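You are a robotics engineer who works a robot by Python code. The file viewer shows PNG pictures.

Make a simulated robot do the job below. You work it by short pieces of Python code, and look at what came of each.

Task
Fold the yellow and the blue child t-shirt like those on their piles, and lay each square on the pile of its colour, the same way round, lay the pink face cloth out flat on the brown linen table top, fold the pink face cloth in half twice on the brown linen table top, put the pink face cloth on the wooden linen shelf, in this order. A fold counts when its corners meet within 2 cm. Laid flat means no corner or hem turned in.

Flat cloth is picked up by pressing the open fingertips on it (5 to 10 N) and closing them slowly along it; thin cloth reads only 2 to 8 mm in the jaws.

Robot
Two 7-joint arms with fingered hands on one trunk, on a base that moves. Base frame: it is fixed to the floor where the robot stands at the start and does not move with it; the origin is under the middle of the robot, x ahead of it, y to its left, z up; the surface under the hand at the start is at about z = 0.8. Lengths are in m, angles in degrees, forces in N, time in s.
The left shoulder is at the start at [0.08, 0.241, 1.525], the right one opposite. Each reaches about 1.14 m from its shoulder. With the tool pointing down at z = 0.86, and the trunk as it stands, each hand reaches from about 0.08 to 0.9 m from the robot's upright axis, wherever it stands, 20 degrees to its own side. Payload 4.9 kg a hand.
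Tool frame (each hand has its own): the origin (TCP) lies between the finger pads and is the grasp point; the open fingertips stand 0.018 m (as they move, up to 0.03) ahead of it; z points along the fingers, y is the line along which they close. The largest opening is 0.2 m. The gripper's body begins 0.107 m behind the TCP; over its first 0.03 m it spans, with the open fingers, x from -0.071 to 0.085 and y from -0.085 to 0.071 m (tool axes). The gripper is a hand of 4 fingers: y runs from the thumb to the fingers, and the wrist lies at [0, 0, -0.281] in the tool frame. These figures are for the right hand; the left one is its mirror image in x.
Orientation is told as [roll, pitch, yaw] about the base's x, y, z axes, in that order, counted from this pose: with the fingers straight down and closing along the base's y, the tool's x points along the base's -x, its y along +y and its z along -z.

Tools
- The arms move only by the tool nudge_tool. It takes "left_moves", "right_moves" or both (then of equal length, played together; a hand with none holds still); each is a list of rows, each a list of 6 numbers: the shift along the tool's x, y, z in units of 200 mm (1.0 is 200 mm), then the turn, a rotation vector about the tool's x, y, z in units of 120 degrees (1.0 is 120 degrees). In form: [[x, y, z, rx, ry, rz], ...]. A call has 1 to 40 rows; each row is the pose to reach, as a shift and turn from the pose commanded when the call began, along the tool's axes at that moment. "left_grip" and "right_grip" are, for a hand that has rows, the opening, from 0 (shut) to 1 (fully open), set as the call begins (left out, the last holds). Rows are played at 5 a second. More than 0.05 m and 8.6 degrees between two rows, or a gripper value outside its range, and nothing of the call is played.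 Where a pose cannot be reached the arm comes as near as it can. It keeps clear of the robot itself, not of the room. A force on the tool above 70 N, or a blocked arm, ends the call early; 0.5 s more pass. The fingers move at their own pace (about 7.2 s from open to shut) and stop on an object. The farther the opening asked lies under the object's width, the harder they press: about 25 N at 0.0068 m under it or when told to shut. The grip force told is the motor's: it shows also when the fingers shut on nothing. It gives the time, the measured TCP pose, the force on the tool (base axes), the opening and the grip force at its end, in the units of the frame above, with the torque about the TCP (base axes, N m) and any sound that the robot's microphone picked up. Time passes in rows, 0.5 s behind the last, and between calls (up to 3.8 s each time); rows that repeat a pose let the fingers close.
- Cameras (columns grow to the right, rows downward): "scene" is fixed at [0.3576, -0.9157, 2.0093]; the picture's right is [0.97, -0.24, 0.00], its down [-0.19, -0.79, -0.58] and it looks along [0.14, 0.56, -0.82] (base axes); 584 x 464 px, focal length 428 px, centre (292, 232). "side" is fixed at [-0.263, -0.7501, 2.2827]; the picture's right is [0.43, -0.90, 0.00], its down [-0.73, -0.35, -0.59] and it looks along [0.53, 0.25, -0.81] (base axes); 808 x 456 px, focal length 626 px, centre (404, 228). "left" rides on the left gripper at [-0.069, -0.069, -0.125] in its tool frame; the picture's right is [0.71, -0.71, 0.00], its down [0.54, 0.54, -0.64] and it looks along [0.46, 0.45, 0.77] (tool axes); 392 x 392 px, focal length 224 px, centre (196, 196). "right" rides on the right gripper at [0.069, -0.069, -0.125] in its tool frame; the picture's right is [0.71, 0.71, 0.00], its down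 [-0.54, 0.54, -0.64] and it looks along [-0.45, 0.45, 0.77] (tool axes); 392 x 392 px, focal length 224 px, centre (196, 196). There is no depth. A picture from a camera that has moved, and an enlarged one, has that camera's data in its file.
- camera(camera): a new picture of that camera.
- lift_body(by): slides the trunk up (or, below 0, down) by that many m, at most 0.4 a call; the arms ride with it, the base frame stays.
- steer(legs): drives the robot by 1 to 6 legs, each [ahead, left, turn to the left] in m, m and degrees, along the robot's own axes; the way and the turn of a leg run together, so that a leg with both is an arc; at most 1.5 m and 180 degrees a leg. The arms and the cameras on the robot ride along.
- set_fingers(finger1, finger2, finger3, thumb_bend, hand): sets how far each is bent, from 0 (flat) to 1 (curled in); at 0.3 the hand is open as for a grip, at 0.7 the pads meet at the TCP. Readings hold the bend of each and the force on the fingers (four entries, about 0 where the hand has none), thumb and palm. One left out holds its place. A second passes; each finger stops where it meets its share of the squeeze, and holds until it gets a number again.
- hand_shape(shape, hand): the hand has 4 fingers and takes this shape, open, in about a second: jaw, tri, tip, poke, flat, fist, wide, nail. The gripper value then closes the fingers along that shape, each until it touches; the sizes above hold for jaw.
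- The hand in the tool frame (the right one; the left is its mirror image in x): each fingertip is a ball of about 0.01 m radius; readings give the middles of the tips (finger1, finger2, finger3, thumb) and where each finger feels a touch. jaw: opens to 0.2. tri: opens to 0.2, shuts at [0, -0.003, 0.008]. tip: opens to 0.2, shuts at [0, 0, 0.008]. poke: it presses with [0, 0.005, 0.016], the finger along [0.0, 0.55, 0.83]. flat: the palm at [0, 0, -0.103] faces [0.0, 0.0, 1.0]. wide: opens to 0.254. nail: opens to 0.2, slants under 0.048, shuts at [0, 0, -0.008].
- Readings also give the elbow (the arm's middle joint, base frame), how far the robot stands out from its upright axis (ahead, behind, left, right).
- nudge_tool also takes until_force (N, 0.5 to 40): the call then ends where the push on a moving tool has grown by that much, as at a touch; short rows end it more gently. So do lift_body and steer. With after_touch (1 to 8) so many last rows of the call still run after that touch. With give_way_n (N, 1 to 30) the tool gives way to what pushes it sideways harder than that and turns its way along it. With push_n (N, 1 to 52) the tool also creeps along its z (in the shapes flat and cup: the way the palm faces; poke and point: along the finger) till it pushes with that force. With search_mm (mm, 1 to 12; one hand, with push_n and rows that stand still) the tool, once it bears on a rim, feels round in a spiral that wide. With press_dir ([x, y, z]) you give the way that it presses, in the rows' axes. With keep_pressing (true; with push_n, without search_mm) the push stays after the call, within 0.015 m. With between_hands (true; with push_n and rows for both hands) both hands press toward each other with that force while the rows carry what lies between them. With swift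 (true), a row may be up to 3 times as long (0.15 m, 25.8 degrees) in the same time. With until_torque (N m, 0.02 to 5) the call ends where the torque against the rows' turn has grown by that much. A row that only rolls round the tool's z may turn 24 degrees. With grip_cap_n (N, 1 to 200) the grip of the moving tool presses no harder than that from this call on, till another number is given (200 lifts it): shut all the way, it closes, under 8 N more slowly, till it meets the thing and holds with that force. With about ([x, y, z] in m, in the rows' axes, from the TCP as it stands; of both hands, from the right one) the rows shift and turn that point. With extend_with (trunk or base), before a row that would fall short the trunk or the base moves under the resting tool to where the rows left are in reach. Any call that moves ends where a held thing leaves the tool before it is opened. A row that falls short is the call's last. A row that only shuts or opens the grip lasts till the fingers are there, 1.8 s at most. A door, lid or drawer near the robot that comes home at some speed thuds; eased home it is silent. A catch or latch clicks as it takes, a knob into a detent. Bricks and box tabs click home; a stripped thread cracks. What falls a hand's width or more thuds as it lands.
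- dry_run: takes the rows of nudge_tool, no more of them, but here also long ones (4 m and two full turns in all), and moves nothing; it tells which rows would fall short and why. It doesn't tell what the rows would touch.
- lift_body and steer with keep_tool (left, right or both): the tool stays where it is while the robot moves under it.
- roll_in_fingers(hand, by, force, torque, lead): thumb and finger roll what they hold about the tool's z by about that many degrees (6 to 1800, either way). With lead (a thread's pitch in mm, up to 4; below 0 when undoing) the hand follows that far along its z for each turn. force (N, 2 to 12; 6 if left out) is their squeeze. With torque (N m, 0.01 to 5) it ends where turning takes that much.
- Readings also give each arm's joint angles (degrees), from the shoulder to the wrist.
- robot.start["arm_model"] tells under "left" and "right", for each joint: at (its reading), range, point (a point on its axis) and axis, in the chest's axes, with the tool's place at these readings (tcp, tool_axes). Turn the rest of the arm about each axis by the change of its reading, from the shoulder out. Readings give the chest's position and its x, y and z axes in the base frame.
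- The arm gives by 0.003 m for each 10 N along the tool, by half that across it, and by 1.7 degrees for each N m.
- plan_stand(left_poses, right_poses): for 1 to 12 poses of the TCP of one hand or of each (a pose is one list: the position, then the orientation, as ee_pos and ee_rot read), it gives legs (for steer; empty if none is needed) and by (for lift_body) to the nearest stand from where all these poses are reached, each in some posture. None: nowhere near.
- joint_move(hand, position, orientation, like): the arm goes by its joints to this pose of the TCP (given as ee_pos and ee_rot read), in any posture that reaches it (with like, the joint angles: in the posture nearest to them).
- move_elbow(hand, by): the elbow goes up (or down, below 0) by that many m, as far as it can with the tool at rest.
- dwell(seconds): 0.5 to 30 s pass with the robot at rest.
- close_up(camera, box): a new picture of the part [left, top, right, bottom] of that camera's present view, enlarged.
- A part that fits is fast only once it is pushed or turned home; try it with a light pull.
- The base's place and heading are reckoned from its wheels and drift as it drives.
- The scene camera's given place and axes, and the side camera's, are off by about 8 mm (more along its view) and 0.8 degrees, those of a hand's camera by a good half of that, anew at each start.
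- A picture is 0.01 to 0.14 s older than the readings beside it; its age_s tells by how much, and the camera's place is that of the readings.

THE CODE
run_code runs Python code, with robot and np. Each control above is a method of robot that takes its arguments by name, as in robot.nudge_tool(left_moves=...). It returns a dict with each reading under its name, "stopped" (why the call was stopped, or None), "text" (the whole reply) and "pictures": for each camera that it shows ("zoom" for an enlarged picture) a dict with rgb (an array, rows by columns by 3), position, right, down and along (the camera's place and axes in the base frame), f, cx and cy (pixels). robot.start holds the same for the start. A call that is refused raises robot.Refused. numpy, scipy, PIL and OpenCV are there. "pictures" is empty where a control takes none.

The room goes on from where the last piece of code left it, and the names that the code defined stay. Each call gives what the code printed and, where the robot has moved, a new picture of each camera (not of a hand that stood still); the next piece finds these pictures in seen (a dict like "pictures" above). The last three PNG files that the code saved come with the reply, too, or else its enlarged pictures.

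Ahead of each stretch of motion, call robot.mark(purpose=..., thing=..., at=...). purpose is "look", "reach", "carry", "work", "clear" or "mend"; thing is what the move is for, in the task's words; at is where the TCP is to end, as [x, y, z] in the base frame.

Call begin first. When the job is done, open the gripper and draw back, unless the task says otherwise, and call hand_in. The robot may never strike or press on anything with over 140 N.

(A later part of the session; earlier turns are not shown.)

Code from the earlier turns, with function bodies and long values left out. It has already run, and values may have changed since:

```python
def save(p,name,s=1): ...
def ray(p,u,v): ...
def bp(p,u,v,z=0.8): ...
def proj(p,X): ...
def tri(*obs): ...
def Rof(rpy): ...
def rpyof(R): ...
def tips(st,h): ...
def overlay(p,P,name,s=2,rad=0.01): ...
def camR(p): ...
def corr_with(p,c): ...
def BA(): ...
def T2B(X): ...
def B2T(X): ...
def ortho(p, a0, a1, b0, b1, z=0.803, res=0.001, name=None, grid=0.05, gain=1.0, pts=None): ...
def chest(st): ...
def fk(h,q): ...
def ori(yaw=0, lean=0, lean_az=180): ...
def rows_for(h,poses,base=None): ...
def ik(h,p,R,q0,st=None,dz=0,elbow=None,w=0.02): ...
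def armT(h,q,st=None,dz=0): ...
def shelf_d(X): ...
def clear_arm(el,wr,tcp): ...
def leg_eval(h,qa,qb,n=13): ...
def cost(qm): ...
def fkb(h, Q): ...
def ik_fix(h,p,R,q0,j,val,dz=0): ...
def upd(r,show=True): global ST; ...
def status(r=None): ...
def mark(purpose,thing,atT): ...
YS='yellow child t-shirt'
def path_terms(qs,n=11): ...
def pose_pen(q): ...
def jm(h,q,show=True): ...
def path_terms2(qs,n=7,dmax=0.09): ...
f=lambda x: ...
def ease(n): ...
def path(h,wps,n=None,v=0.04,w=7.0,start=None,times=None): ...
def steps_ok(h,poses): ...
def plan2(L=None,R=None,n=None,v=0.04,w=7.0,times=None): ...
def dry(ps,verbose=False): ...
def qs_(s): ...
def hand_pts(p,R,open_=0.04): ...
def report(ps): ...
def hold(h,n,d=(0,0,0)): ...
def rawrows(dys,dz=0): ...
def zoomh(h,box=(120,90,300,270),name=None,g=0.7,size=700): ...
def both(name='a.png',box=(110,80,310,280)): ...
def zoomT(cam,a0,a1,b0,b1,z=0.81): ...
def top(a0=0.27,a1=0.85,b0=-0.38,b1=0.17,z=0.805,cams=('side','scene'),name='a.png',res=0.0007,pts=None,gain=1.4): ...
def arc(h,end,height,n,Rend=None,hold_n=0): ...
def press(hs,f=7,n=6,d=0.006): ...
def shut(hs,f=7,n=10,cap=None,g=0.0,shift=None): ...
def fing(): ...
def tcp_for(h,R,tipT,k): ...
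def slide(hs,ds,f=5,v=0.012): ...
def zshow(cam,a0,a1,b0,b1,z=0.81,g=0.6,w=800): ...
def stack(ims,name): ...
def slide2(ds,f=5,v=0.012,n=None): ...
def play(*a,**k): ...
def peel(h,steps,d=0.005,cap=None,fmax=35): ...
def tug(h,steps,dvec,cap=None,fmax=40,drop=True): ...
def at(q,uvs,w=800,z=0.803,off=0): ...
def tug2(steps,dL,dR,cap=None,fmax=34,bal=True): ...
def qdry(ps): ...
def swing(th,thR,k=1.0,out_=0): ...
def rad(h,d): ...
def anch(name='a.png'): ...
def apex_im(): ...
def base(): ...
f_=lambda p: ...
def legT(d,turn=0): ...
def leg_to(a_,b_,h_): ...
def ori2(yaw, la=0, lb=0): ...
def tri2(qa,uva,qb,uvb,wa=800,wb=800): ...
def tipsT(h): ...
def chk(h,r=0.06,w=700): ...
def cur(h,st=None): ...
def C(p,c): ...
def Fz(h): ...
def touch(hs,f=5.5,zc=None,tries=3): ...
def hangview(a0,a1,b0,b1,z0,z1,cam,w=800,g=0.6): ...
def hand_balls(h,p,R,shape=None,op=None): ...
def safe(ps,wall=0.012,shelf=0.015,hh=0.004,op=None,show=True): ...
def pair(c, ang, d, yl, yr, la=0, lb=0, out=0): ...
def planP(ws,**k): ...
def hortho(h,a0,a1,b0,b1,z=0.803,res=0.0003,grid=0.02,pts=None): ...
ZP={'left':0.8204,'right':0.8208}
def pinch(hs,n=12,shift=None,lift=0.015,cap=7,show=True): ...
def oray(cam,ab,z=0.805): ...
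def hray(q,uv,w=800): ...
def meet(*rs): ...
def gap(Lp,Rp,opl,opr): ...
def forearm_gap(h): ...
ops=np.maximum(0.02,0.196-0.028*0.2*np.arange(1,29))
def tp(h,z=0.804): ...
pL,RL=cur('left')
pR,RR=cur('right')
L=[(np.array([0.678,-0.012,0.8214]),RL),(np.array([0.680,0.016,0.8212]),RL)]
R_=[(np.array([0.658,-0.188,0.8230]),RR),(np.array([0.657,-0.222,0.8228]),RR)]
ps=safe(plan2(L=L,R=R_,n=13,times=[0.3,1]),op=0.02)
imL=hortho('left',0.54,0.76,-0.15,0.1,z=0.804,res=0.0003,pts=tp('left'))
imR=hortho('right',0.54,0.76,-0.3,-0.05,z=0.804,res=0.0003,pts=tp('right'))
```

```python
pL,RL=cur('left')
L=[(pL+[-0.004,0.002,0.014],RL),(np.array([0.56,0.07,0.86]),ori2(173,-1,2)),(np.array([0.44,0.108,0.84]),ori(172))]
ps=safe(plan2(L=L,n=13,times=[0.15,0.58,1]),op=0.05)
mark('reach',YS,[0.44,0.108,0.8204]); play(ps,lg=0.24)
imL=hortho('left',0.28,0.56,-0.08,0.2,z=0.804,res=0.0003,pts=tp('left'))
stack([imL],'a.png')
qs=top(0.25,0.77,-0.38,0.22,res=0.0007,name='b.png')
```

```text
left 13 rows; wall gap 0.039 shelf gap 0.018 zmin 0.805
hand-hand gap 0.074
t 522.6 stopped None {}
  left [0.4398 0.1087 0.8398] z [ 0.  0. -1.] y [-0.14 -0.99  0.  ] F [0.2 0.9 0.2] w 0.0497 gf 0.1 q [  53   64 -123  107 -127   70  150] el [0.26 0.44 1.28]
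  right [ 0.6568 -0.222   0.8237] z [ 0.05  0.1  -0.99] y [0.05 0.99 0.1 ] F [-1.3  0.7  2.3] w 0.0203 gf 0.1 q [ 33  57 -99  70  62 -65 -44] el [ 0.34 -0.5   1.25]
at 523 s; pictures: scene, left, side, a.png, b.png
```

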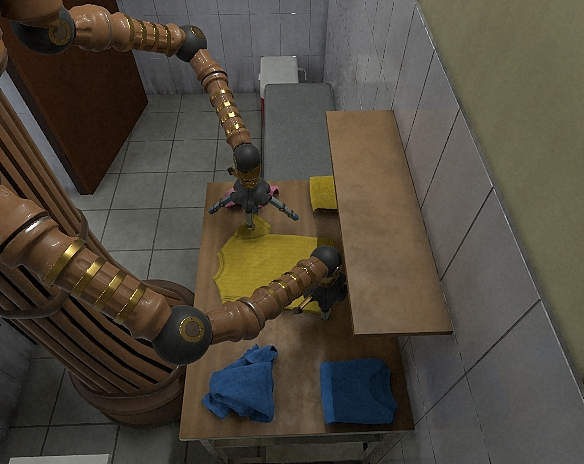

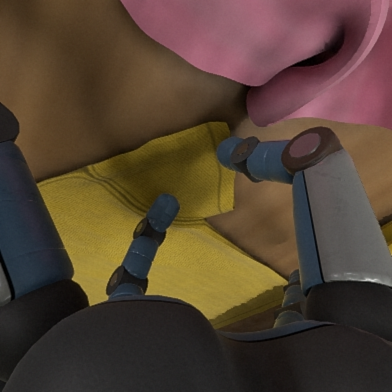

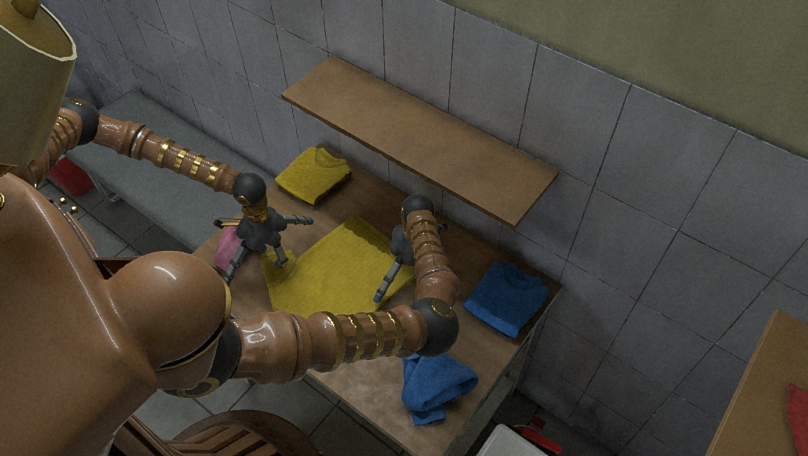

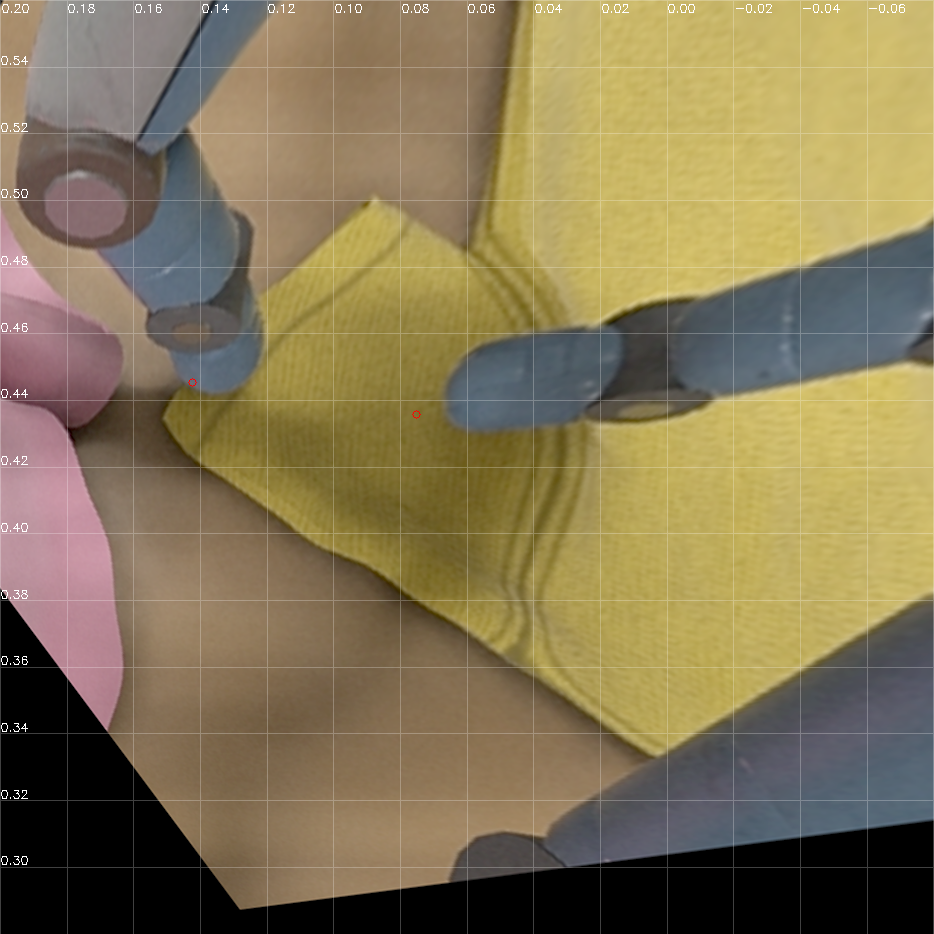

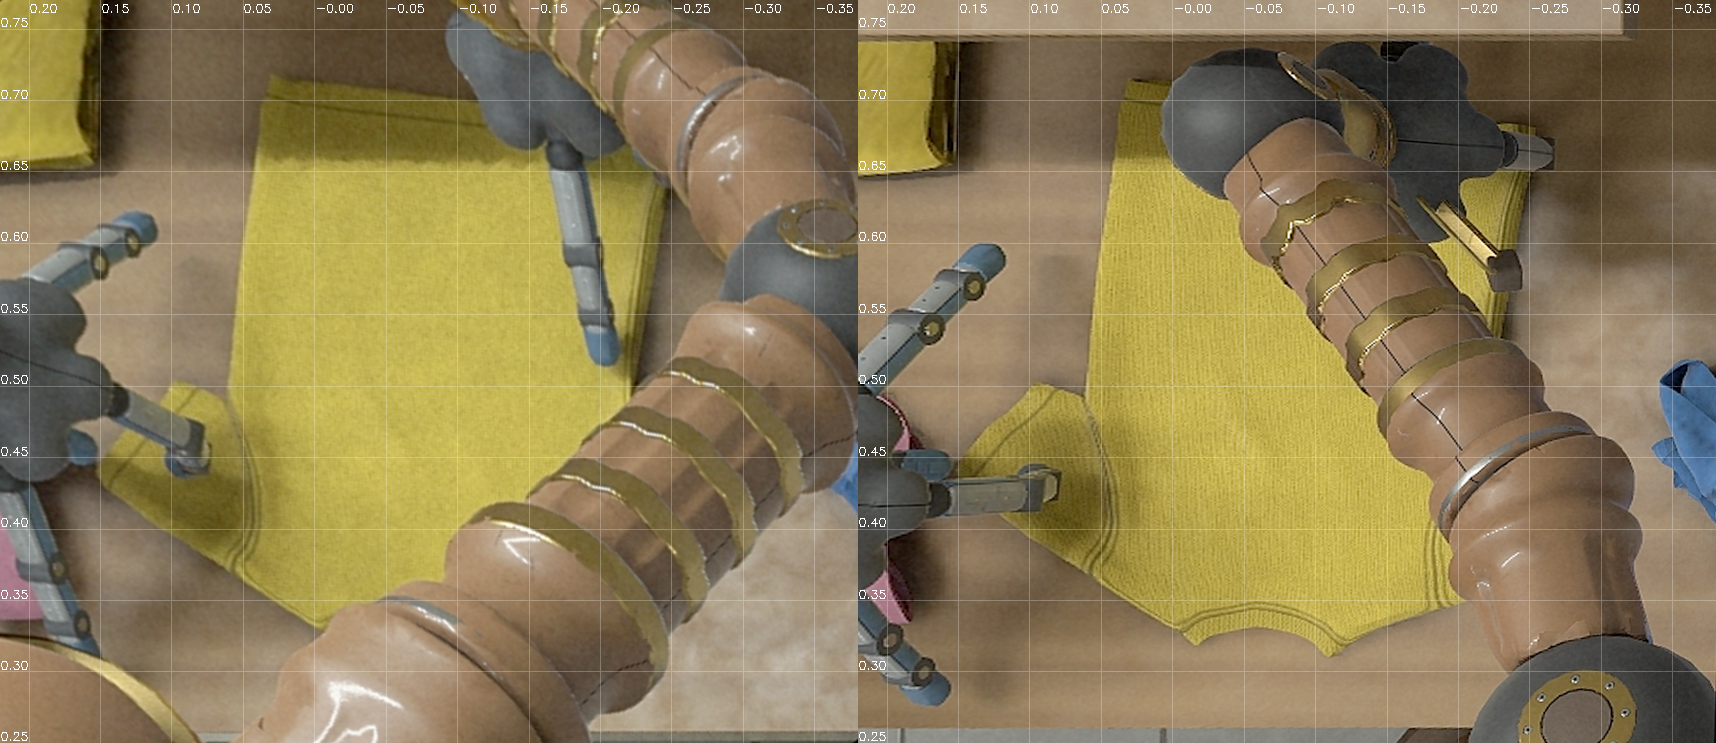

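```python
class Frame:
    def __init__(s,O,az): s.O=np.array(O,float); s.az=az; r=np.radians(az); s.uy=np.array([np.cos(r),np.sin(r)]); s.ux=np.array([-np.sin(r),np.cos(r)])
    def T(s,x,y,z=None):
        p=s.O+x*s.ux+y*s.uy; return p if z is None else np.r_[p,z]
    def S(s,p): d=np.asarray(p,float)[:2]-s.O; return np.array([d@s.ux,d@s.uy]).round(4)
FY=Frame((0.314,-0.063),-7)
play(plan2(L=[(np.array([0.4335,0.1065,ZP['left']]),ori(176))],n=5))
print(tipsT('left').round(4))
R=cur('left')[1]
pinch(['left'],n=11,shift={'left':R[:,1]*0.022},lift=0.014)
im,q=zoomh('left',(100,70,320,290),'a.png')
```

```text
t 524.8 stopped None {}
  left [0.4337 0.1061 0.8205] z [-0. -0. -1.] y [-0.07 -1.    0.  ] F [0.2 0.9 1.8] w 0.0492 gf 0.1 q [  54   61 -124  105 -129   70  153] el [0.26 0.44 1.27]
  right [ 0.6569 -0.2221  0.8237] z [ 0.05  0.1  -0.99] y [0.05 0.99 0.11] F [-1.4  0.9  2. ] w 0.0202 gf 0.0 q [ 33  57 -99  70  62 -65 -44] el [ 0.34 -0.5   1.25]
[[0.2884 0.1165 0.8342]
 [0.4317 0.0728 0.813 ]
 [0.5793 0.0959 0.8339]
 [0.4368 0.1399 0.813 ]]
t 527.5 stopped None {}
  left [0.4328 0.084  0.8218] z [-0. -0. -1.] y [-0.07 -1.    0.  ] F [-1.4  0.8  5.8] w 0.0 gf 7.0 q [  52   60 -123  105 -130   71  155] el [0.26 0.42 1.26]
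  right [ 0.6568 -0.2224  0.8236] z [ 0.05  0.1  -0.99] y [0.05 0.99 0.11] F [-1.4  0.8  1.9] w 0.0203 gf 0.0 q [ 33  57 -99  70  62 -65 -44] el [ 0.34 -0.5   1.25]
  left ff [0.1, 0.1, 0.1, 0.0, 0.0, 0.1] tips [[-131, 1, -3], [0, 11, 8], [133, 0, -3], [0, -9, 9]]
  right ff [0.0, 0.1, 0.0, 0.1, 0.0, 0.1] tips [[146, 0, -13], [0, 20, 8], [-146, 0, -14], [0, -19, 7]]
t 528.6 stopped None {}
  left [0.4327 0.0843 0.8337] z [-0. -0. -1.] y [-0.07 -1.    0.  ] F [-1.7  1.  -1.3] w 0.0 gf 6.8 q [  52   61 -122  107 -129   72  155] el [0.26 0.43 1.27]
  right [ 0.6569 -0.2222  0.8236] z [ 0.05  0.1  -0.99] y [0.05 0.99 0.11] F [-1.5  1.1  1.9] w 0.0212 gf 0.1 q [ 33  57 -99  70  62 -65 -44] el [ 0.34 -0.5   1.25]
at 529 s; pictures: scene, left, side, a.png
```

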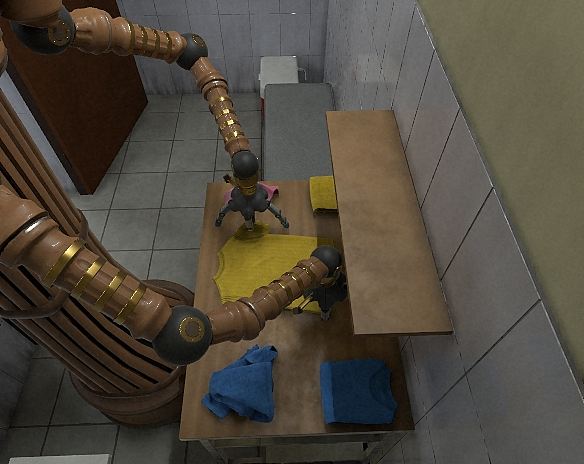

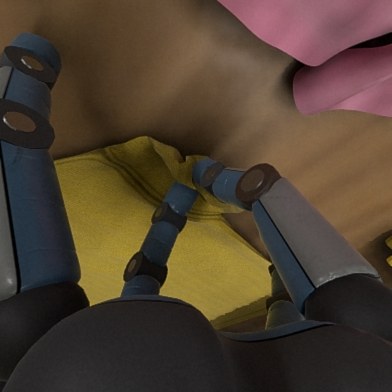

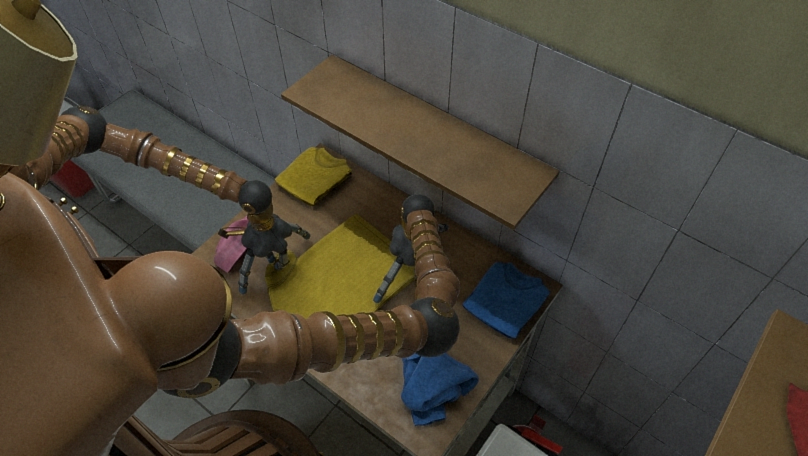

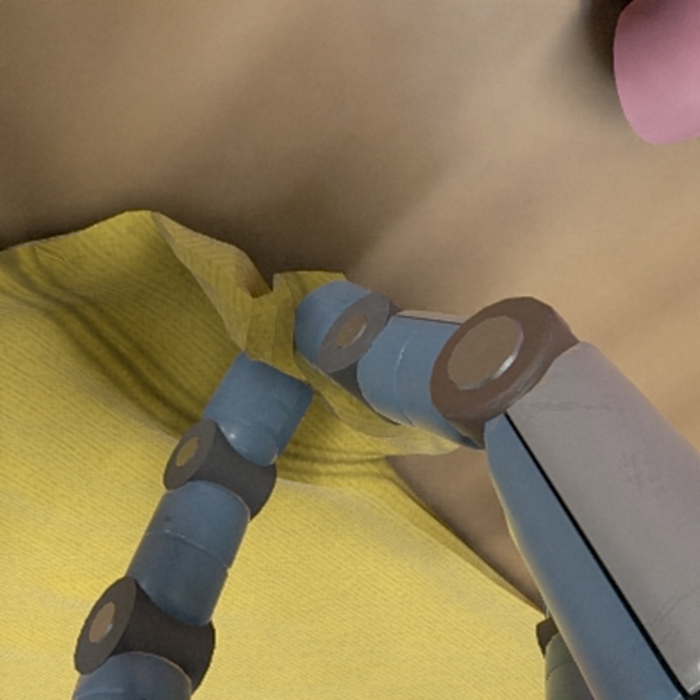

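```python
p,R=cur('left'); print(FY.S(p))
mark('work',YS,FY.T(0.010,0.10,0.83))
L=[(FY.T(0.142,0.10,0.866),ori(174)),(FY.T(0.095,0.098,0.888),ori(170)),(FY.T(0.055,0.096,0.884),ori(167))]
play(safe(plan2(L=L,n=11)))
im,q=zshow('side',0.3,0.75,-0.12,0.12,w=900); im2,q2=zshow('scene',0.3,0.75,-0.12,0.12,w=900)
stack([im,im2],'b.png')
im,q=zoomh('left',(40,40,392,392),'a.png')
```

```text
[0.1607 0.0999]
left 11 rows; wall gap 0.285 shelf gap 0.203 zmin 0.823
hand-hand gap 0.120
t 531.3 stopped None {}
  left [ 0.4155 -0.0212  0.8835] z [-0.    0.01 -1.  ] y [-0.23 -0.97 -0.01] F [-0.4  1.3 -2. ] w 0.0 gf 7.3 q [  39   61 -116  110 -127   79  159] el [0.32 0.36 1.27]
  right [ 0.6569 -0.2226  0.8235] z [ 0.05  0.1  -0.99] y [0.05 0.99 0.11] F [-1.5  1.1  2. ] w 0.0212 gf 0.1 q [ 33  57 -99  70  62 -65 -44] el [ 0.34 -0.5   1.25]
at 532 s; pictures: scene, left, side, b.png, a.png
```

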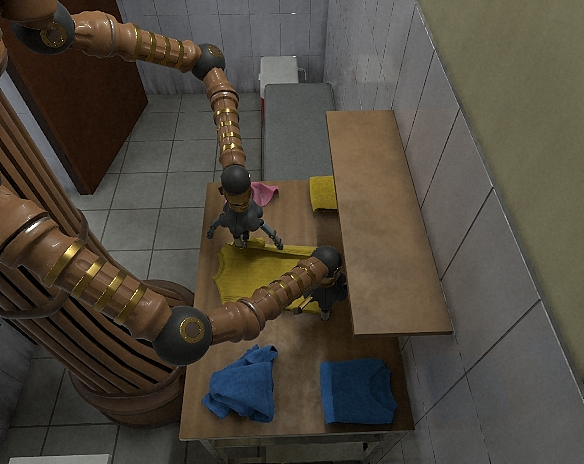

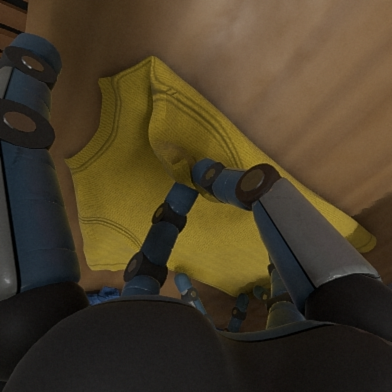

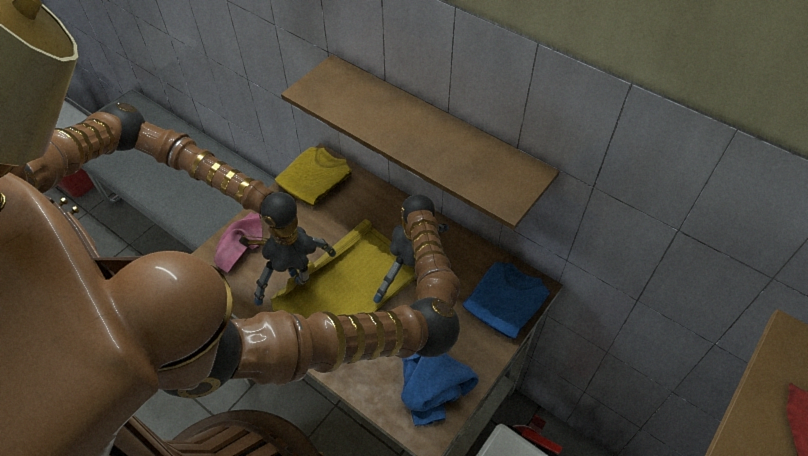

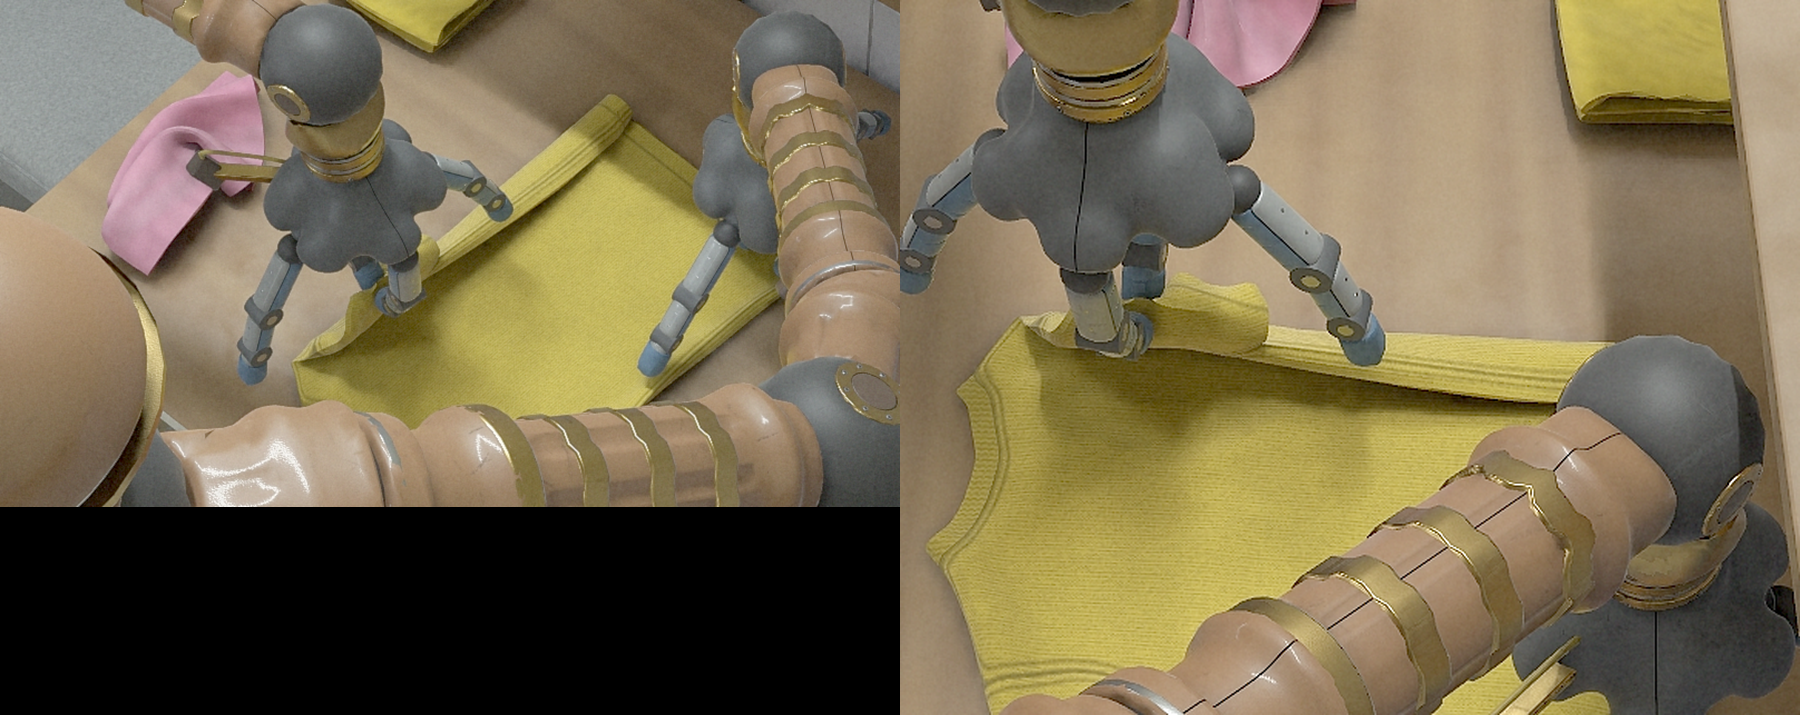

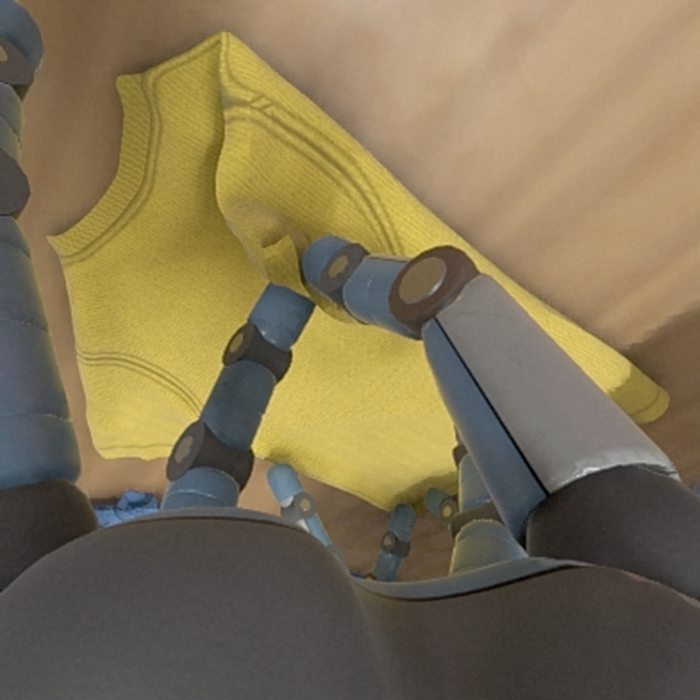

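```python
L=[(FY.T(0.022,0.096,0.862),ori(165)),(FY.T(0.008,0.097,0.836),ori(163))]
play(safe(plan2(L=L,n=8)))
qs=top(0.25,0.77,-0.3,0.12,res=0.0006,name='b.png',z=0.808,pts=[FY.T(0.082,y,0.808) for y in np.arange(0.0,0.41,0.04)])
imL=hortho('left',0.28,0.6,-0.18,0.1,z=0.808,res=0.00035,pts=[FY.T(0.082,y,0.808) for y in np.arange(0.0,0.41,0.04)])
stack([imL],'a.png')
```

```text
left 8 rows; wall gap 0.306 shelf gap 0.216 zmin 0.818
hand-hand gap 0.088
t 537.6 stopped None {}
  left [ 0.4115 -0.067   0.8363] z [-0.  0. -1.] y [-0.29 -0.96  0.  ] F [-0.2  0.4  1.5] w 0.0 gf 6.7 q [  33   57 -116  103 -130   76  156] el [0.33 0.32 1.24]
  right [ 0.657  -0.2227  0.8235] z [ 0.05  0.1  -0.99] y [0.05 0.99 0.11] F [-1.5  1.1  2. ] w 0.0212 gf 0.1 q [ 33  57 -99  70  62 -65 -44] el [ 0.34 -0.5   1.25]
at 538 s; pictures: scene, left, side, b.png, a.png
```

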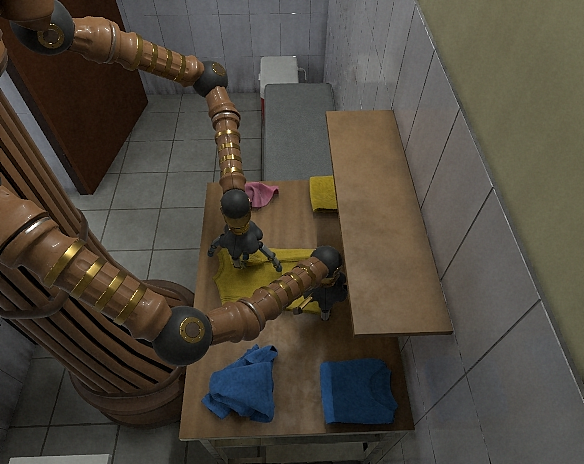

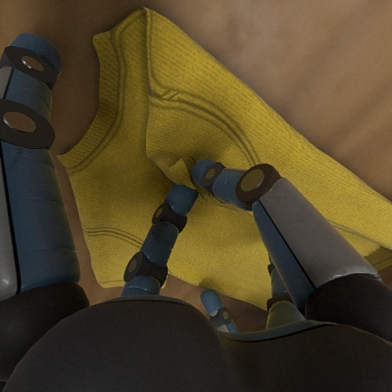

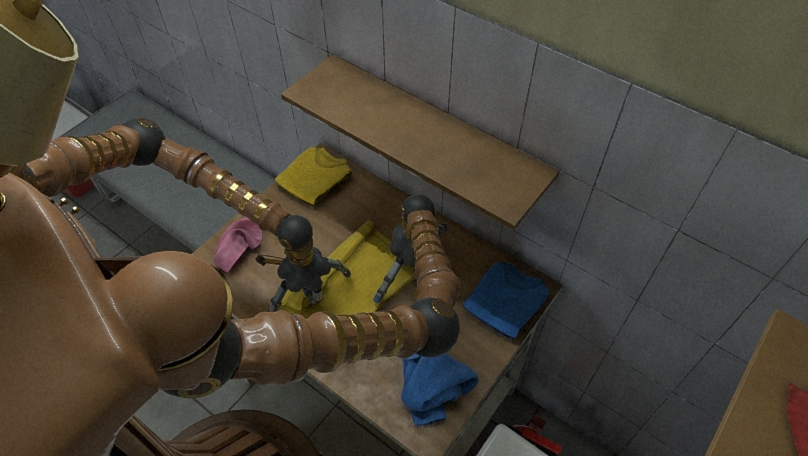

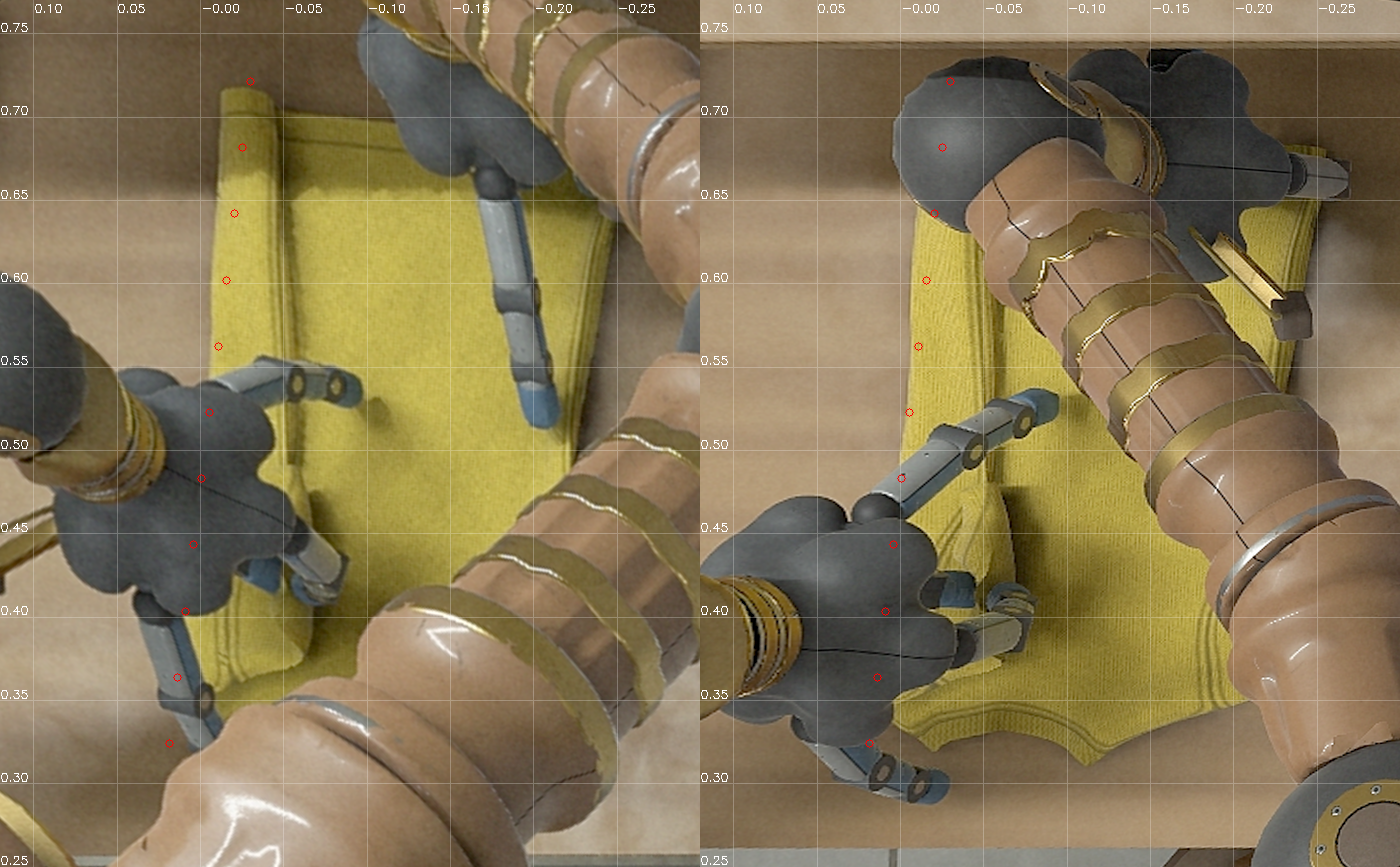

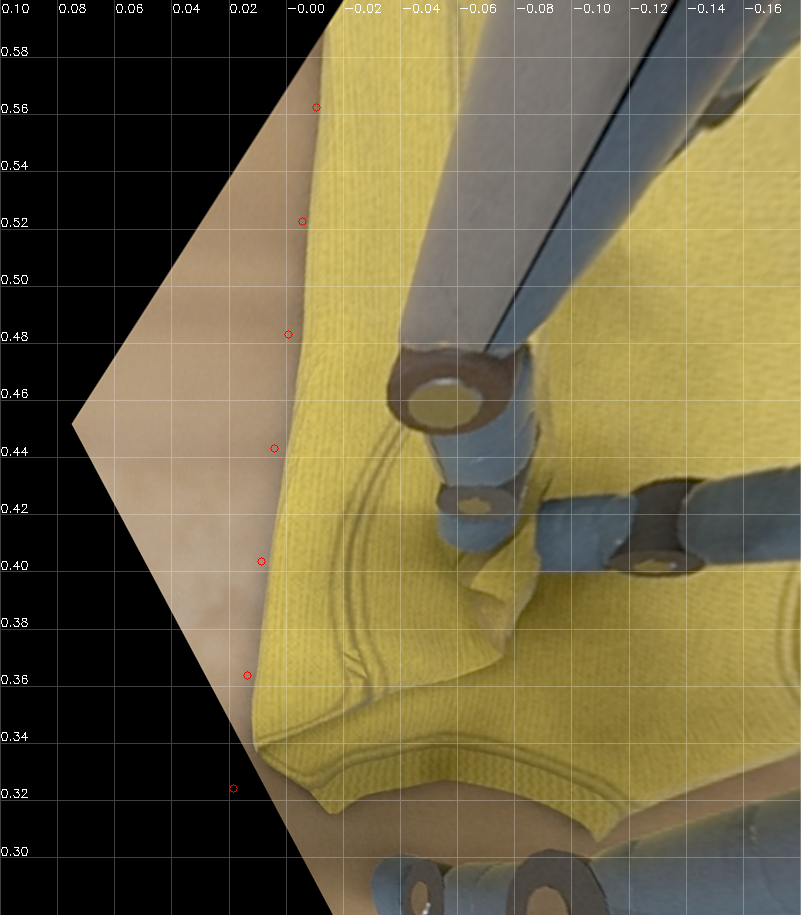

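```python
mark('clear',YS,FY.T(0.03,0.097,0.85))
play(plan2(L=[(FY.T(0.015,0.097,0.832),ori(163))],n=3))
play({'left':hold('left',4)+[(FY.T(0.015+0.012*k/4,0.097,0.832+0.02*k/4),ori(163)) for k in(1,2,3,4)]},lg=0.14)
imL=hortho('left',0.28,0.56,-0.18,0.06,z=0.81,res=0.0003,pts=[FY.T(0.082,y,0.81) for y in np.arange(0.0,0.41,0.04)])
im2,q2=zshow('scene',0.3,0.55,-0.14,0.04,w=900)
stack([imL,im2],'a.png')
```

```text
t 538.6 stopped None {}
  left [ 0.4123 -0.0603  0.8323] z [-0. -0. -1.] y [-0.29 -0.96  0.  ] F [-0.2 -0.   0.3] w 0.0 gf 7.3 q [  34   57 -117  103 -130   76  156] el [0.33 0.32 1.24]
  right [ 0.657  -0.2227  0.8237] z [ 0.05  0.1  -0.99] y [0.05 0.99 0.11] F [-1.5  0.9  2.7] w 0.0193 gf 0.2 q [ 33  57 -99  70  62 -65 -44] el [ 0.34 -0.5   1.25]
t 541.1 stopped None {}
  left [ 0.4131 -0.0482  0.8517] z [ 0.01 -0.   -1.  ] y [-0.3  -0.96  0.  ] F [-0.7 -0.5 -0.5] w 0.0288 gf 0.0 q [  36   58 -117  106 -129   77  156] el [0.33 0.34 1.25]
  right [ 0.6568 -0.2227  0.8236] z [ 0.05  0.1  -0.99] y [0.05 0.99 0.11] F [-1.4  1.   2.2] w 0.0202 gf 0.1 q [ 33  57 -99  70  62 -65 -44] el [ 0.34 -0.5   1.25]
at 541 s; pictures: scene, left, side, a.png
```

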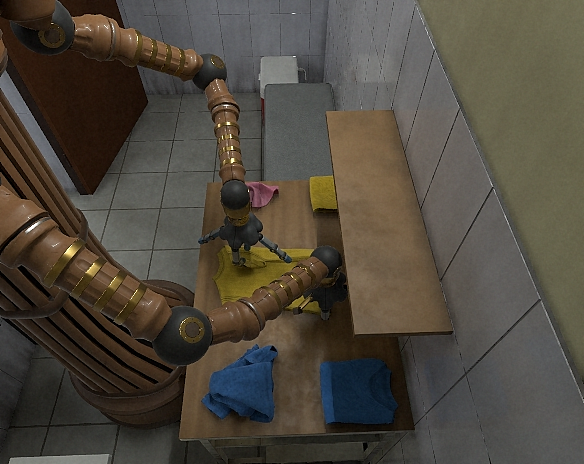

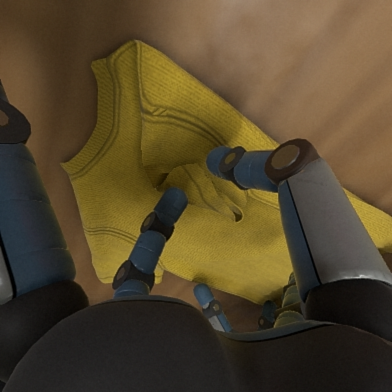

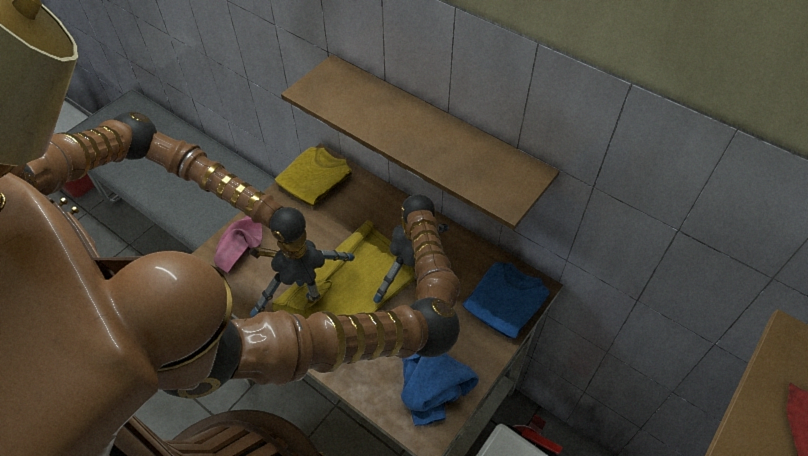

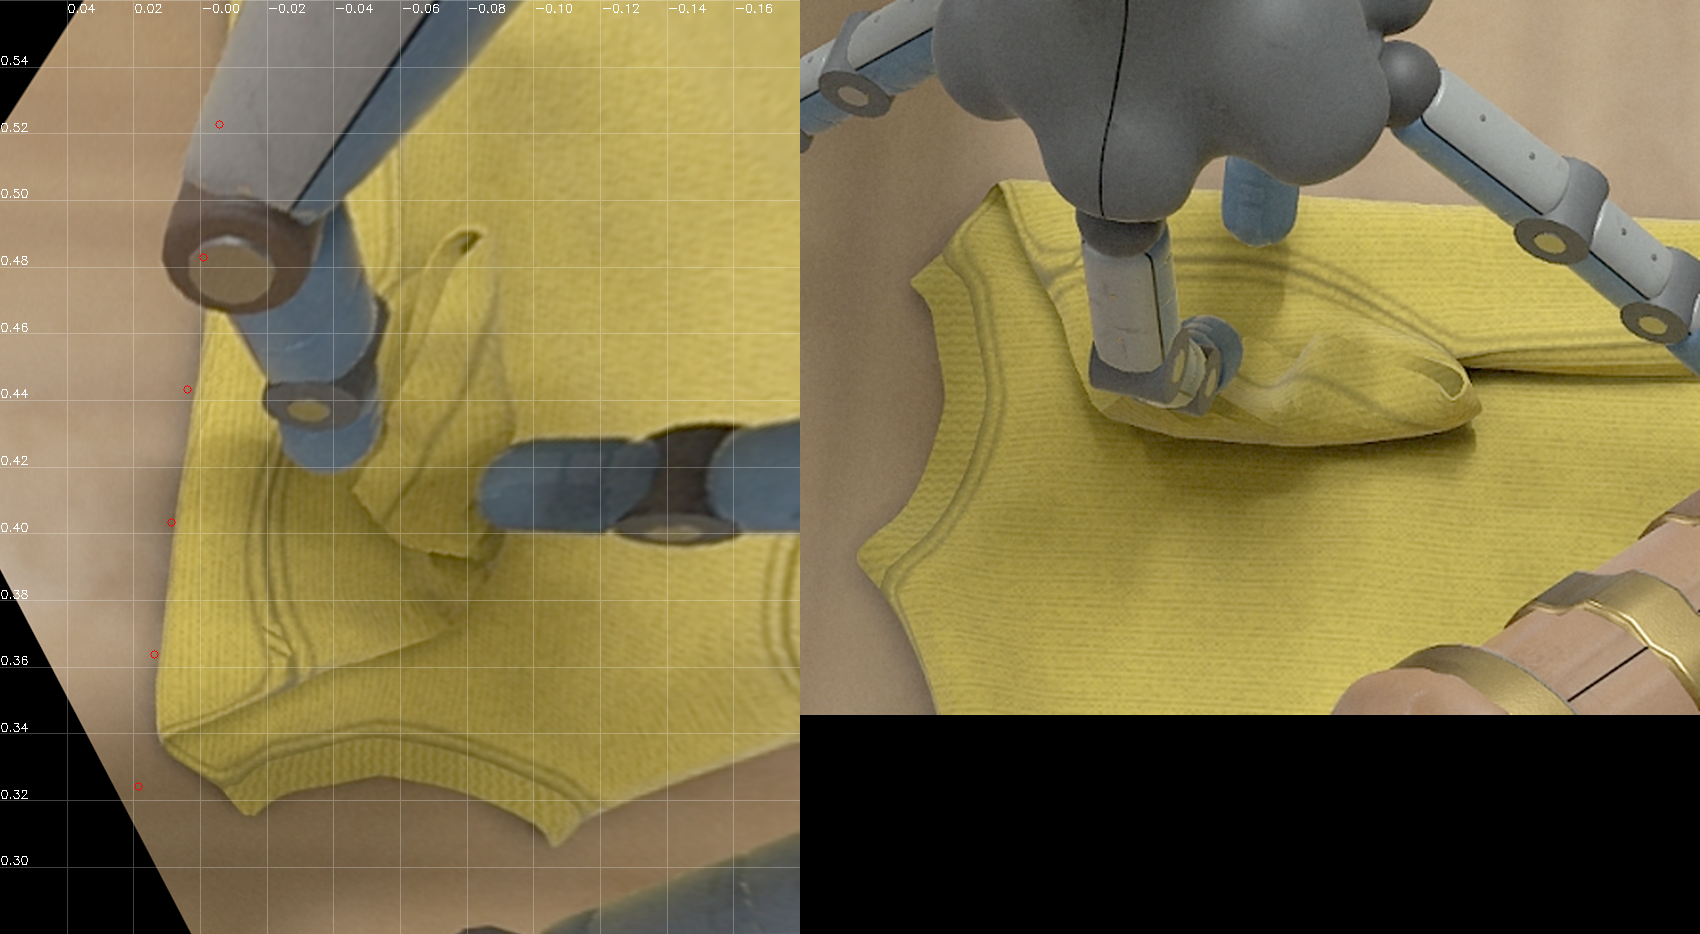

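```python
def pose_tips(th,fi,la=0):
    """TCP pose with thumb tip centre at th and finger2 tip centre at fi; la: wrist lean about the closing line (toward +a)"""
    th=np.array(th,float); fi=np.array(fi,float); y=(fi-th)/np.linalg.norm(fi-th)
    z=np.array([-np.sin(np.radians(la)),0,-np.cos(np.radians(la))]); z-=y*(z@y); z/=np.linalg.norm(z)
    R=np.c_[np.cross(y,z),y,z]; return (th+fi)/2-0.008*z,R
VO=0.0278
def spread(h,th0,fi0,th1,fi1,extra=0,la=0):
    th0,fi0,th1,fi1=map(lambda v:np.array(v,float),(th0,fi0,th1,fi1))
    o0=np.linalg.norm(fi0-th0)-0.02; o1=np.linalg.norm(fi1-th1)-0.02
    n=max(2,int(round(abs(o1-o0)/VO/0.2)))
    ps=[pose_tips(th0+(th1-th0)*(i+1)/n,fi0+(fi1-fi0)*(i+1)/n,la) for i in range(n)]
    return ps+[ps[-1]]*extra,o1/0.2
th0=np.array([0.416,-0.001,0.8140]); fi0=np.array([0.412,-0.0495,0.8180])
P0=pose_tips(th0,fi0)
mark('work',YS,P0[0])
play(safe(plan2(L=[(P0[0]+[0,0,0.018],P0[1]),P0],n=7)))
fing(); print(tipsT('left').round(4))
imL=hortho('left',0.28,0.56,-0.18,0.06,z=0.81,res=0.0003,pts=tp('left',0.81))
stack([imL],'a.png')
```

```text
left 7 rows; wall gap 0.303 shelf gap 0.221 zmin 0.804
hand-hand gap 0.105
t 543.1 stopped None {}
  left [ 0.4147 -0.0235  0.8248] z [-0.01 -0.09 -1.  ] y [-0.08 -0.99  0.09] F [-0.1  0.2  0.4] w 0.0289 gf 0.1 q [  45   52 -117  105 -132   74  158] el [0.27 0.37 1.22]
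  right [ 0.657  -0.2225  0.8236] z [ 0.05  0.1  -0.99] y [0.05 0.99 0.11] F [-1.4  0.9  2.1] w 0.0202 gf 0.1 q [ 34  57 -99  70  62 -65 -44] el [ 0.34 -0.5   1.25]
  left ff [0.0, 0.0, 0.0, 0.0, 0.0, 0.1] tips [[-146, 0, -13], [0, 24, 8], [146, 0, -13], [0, -24, 8]]
  right ff [0.1, 0.0, 0.1, 0.1, 0.0, 0.0] tips [[146, 0, -13], [0, 20, 8], [-146, 0, -14], [0, -21, 8]]
[[ 0.2689 -0.0109  0.8374]
 [ 0.4126 -0.048   0.8187]
 [ 0.56   -0.0341  0.8375]
 [ 0.4163 -0.0003  0.8146]]
at 543 s; pictures: scene, left, side, a.png
```

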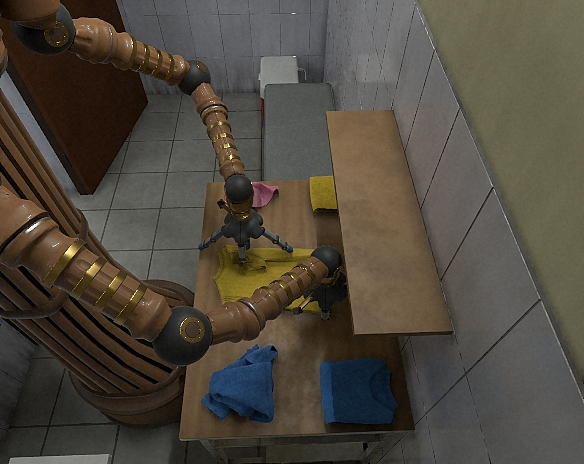

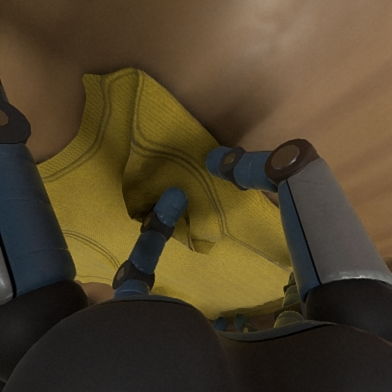

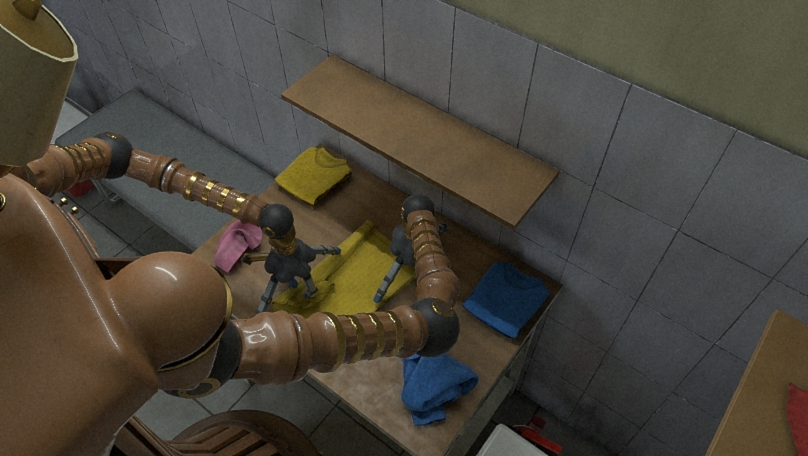

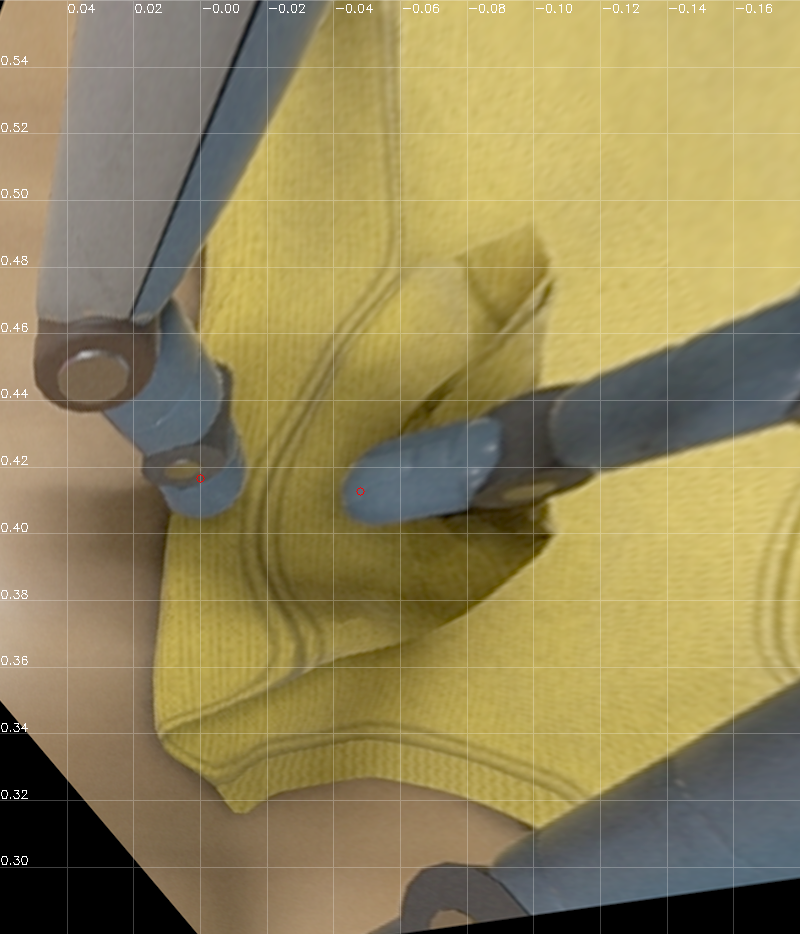

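```python
th0=np.array([0.416,-0.001,0.8130]); fi0=np.array([0.412,-0.0495,0.8172])
ps,g=spread('left',th0,fi0,th0,[0.404,-0.135,0.8168])
play(safe({'left':ps},op=0.115),lg=g)
fing(); print(tipsT('left').round(4))
imL=hortho('left',0.28,0.56,-0.2,0.06,z=0.81,res=0.0003,pts=tp('left',0.81))
stack([imL],'a.png')
qs=top(0.25,0.77,-0.3,0.12,res=0.0006,name='b.png',z=0.808,pts=[FY.T(0.082,y,0.808) for y in np.arange(0.0,0.41,0.04)])
```

```text
left 15 rows; wall gap 0.304 shelf gap 0.226 zmin 0.800
hand-hand gap 0.105
t 547.1 stopped None {}
  left [ 0.41   -0.0684  0.8226] z [-0.   -0.03 -1.  ] y [-0.09 -1.    0.03] F [-0.9  0.9  0.1] w 0.1144 gf 0.1 q [  37   50 -114  102 -134   79  162] el [0.29 0.32 1.2 ]
  right [ 0.657  -0.2228  0.8237] z [ 0.05  0.1  -0.99] y [0.05 0.99 0.11] F [-1.4  0.9  2.6] w 0.0191 gf 0.0 q [ 34  57 -99  70  62 -65 -44] el [ 0.34 -0.5   1.25]
  left ff [0.0, 0.1, 0.0, 0.1, 0.0, 0.1] tips [[-146, 0, -13], [0, 67, 8], [146, 0, -13], [0, -67, 8]]
  right ff [0.0, 0.0, 0.0, 0.0, 0.0, 0.0] tips [[146, 0, -13], [0, 20, 8], [-146, 0, -14], [0, -19, 9]]
[[ 0.2643 -0.0553  0.8355]
 [ 0.4043 -0.1351  0.8165]
 [ 0.5552 -0.081   0.835 ]
 [ 0.4157 -0.0021  0.8128]]
at 547 s; pictures: scene, left, side, a.png, b.png
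```

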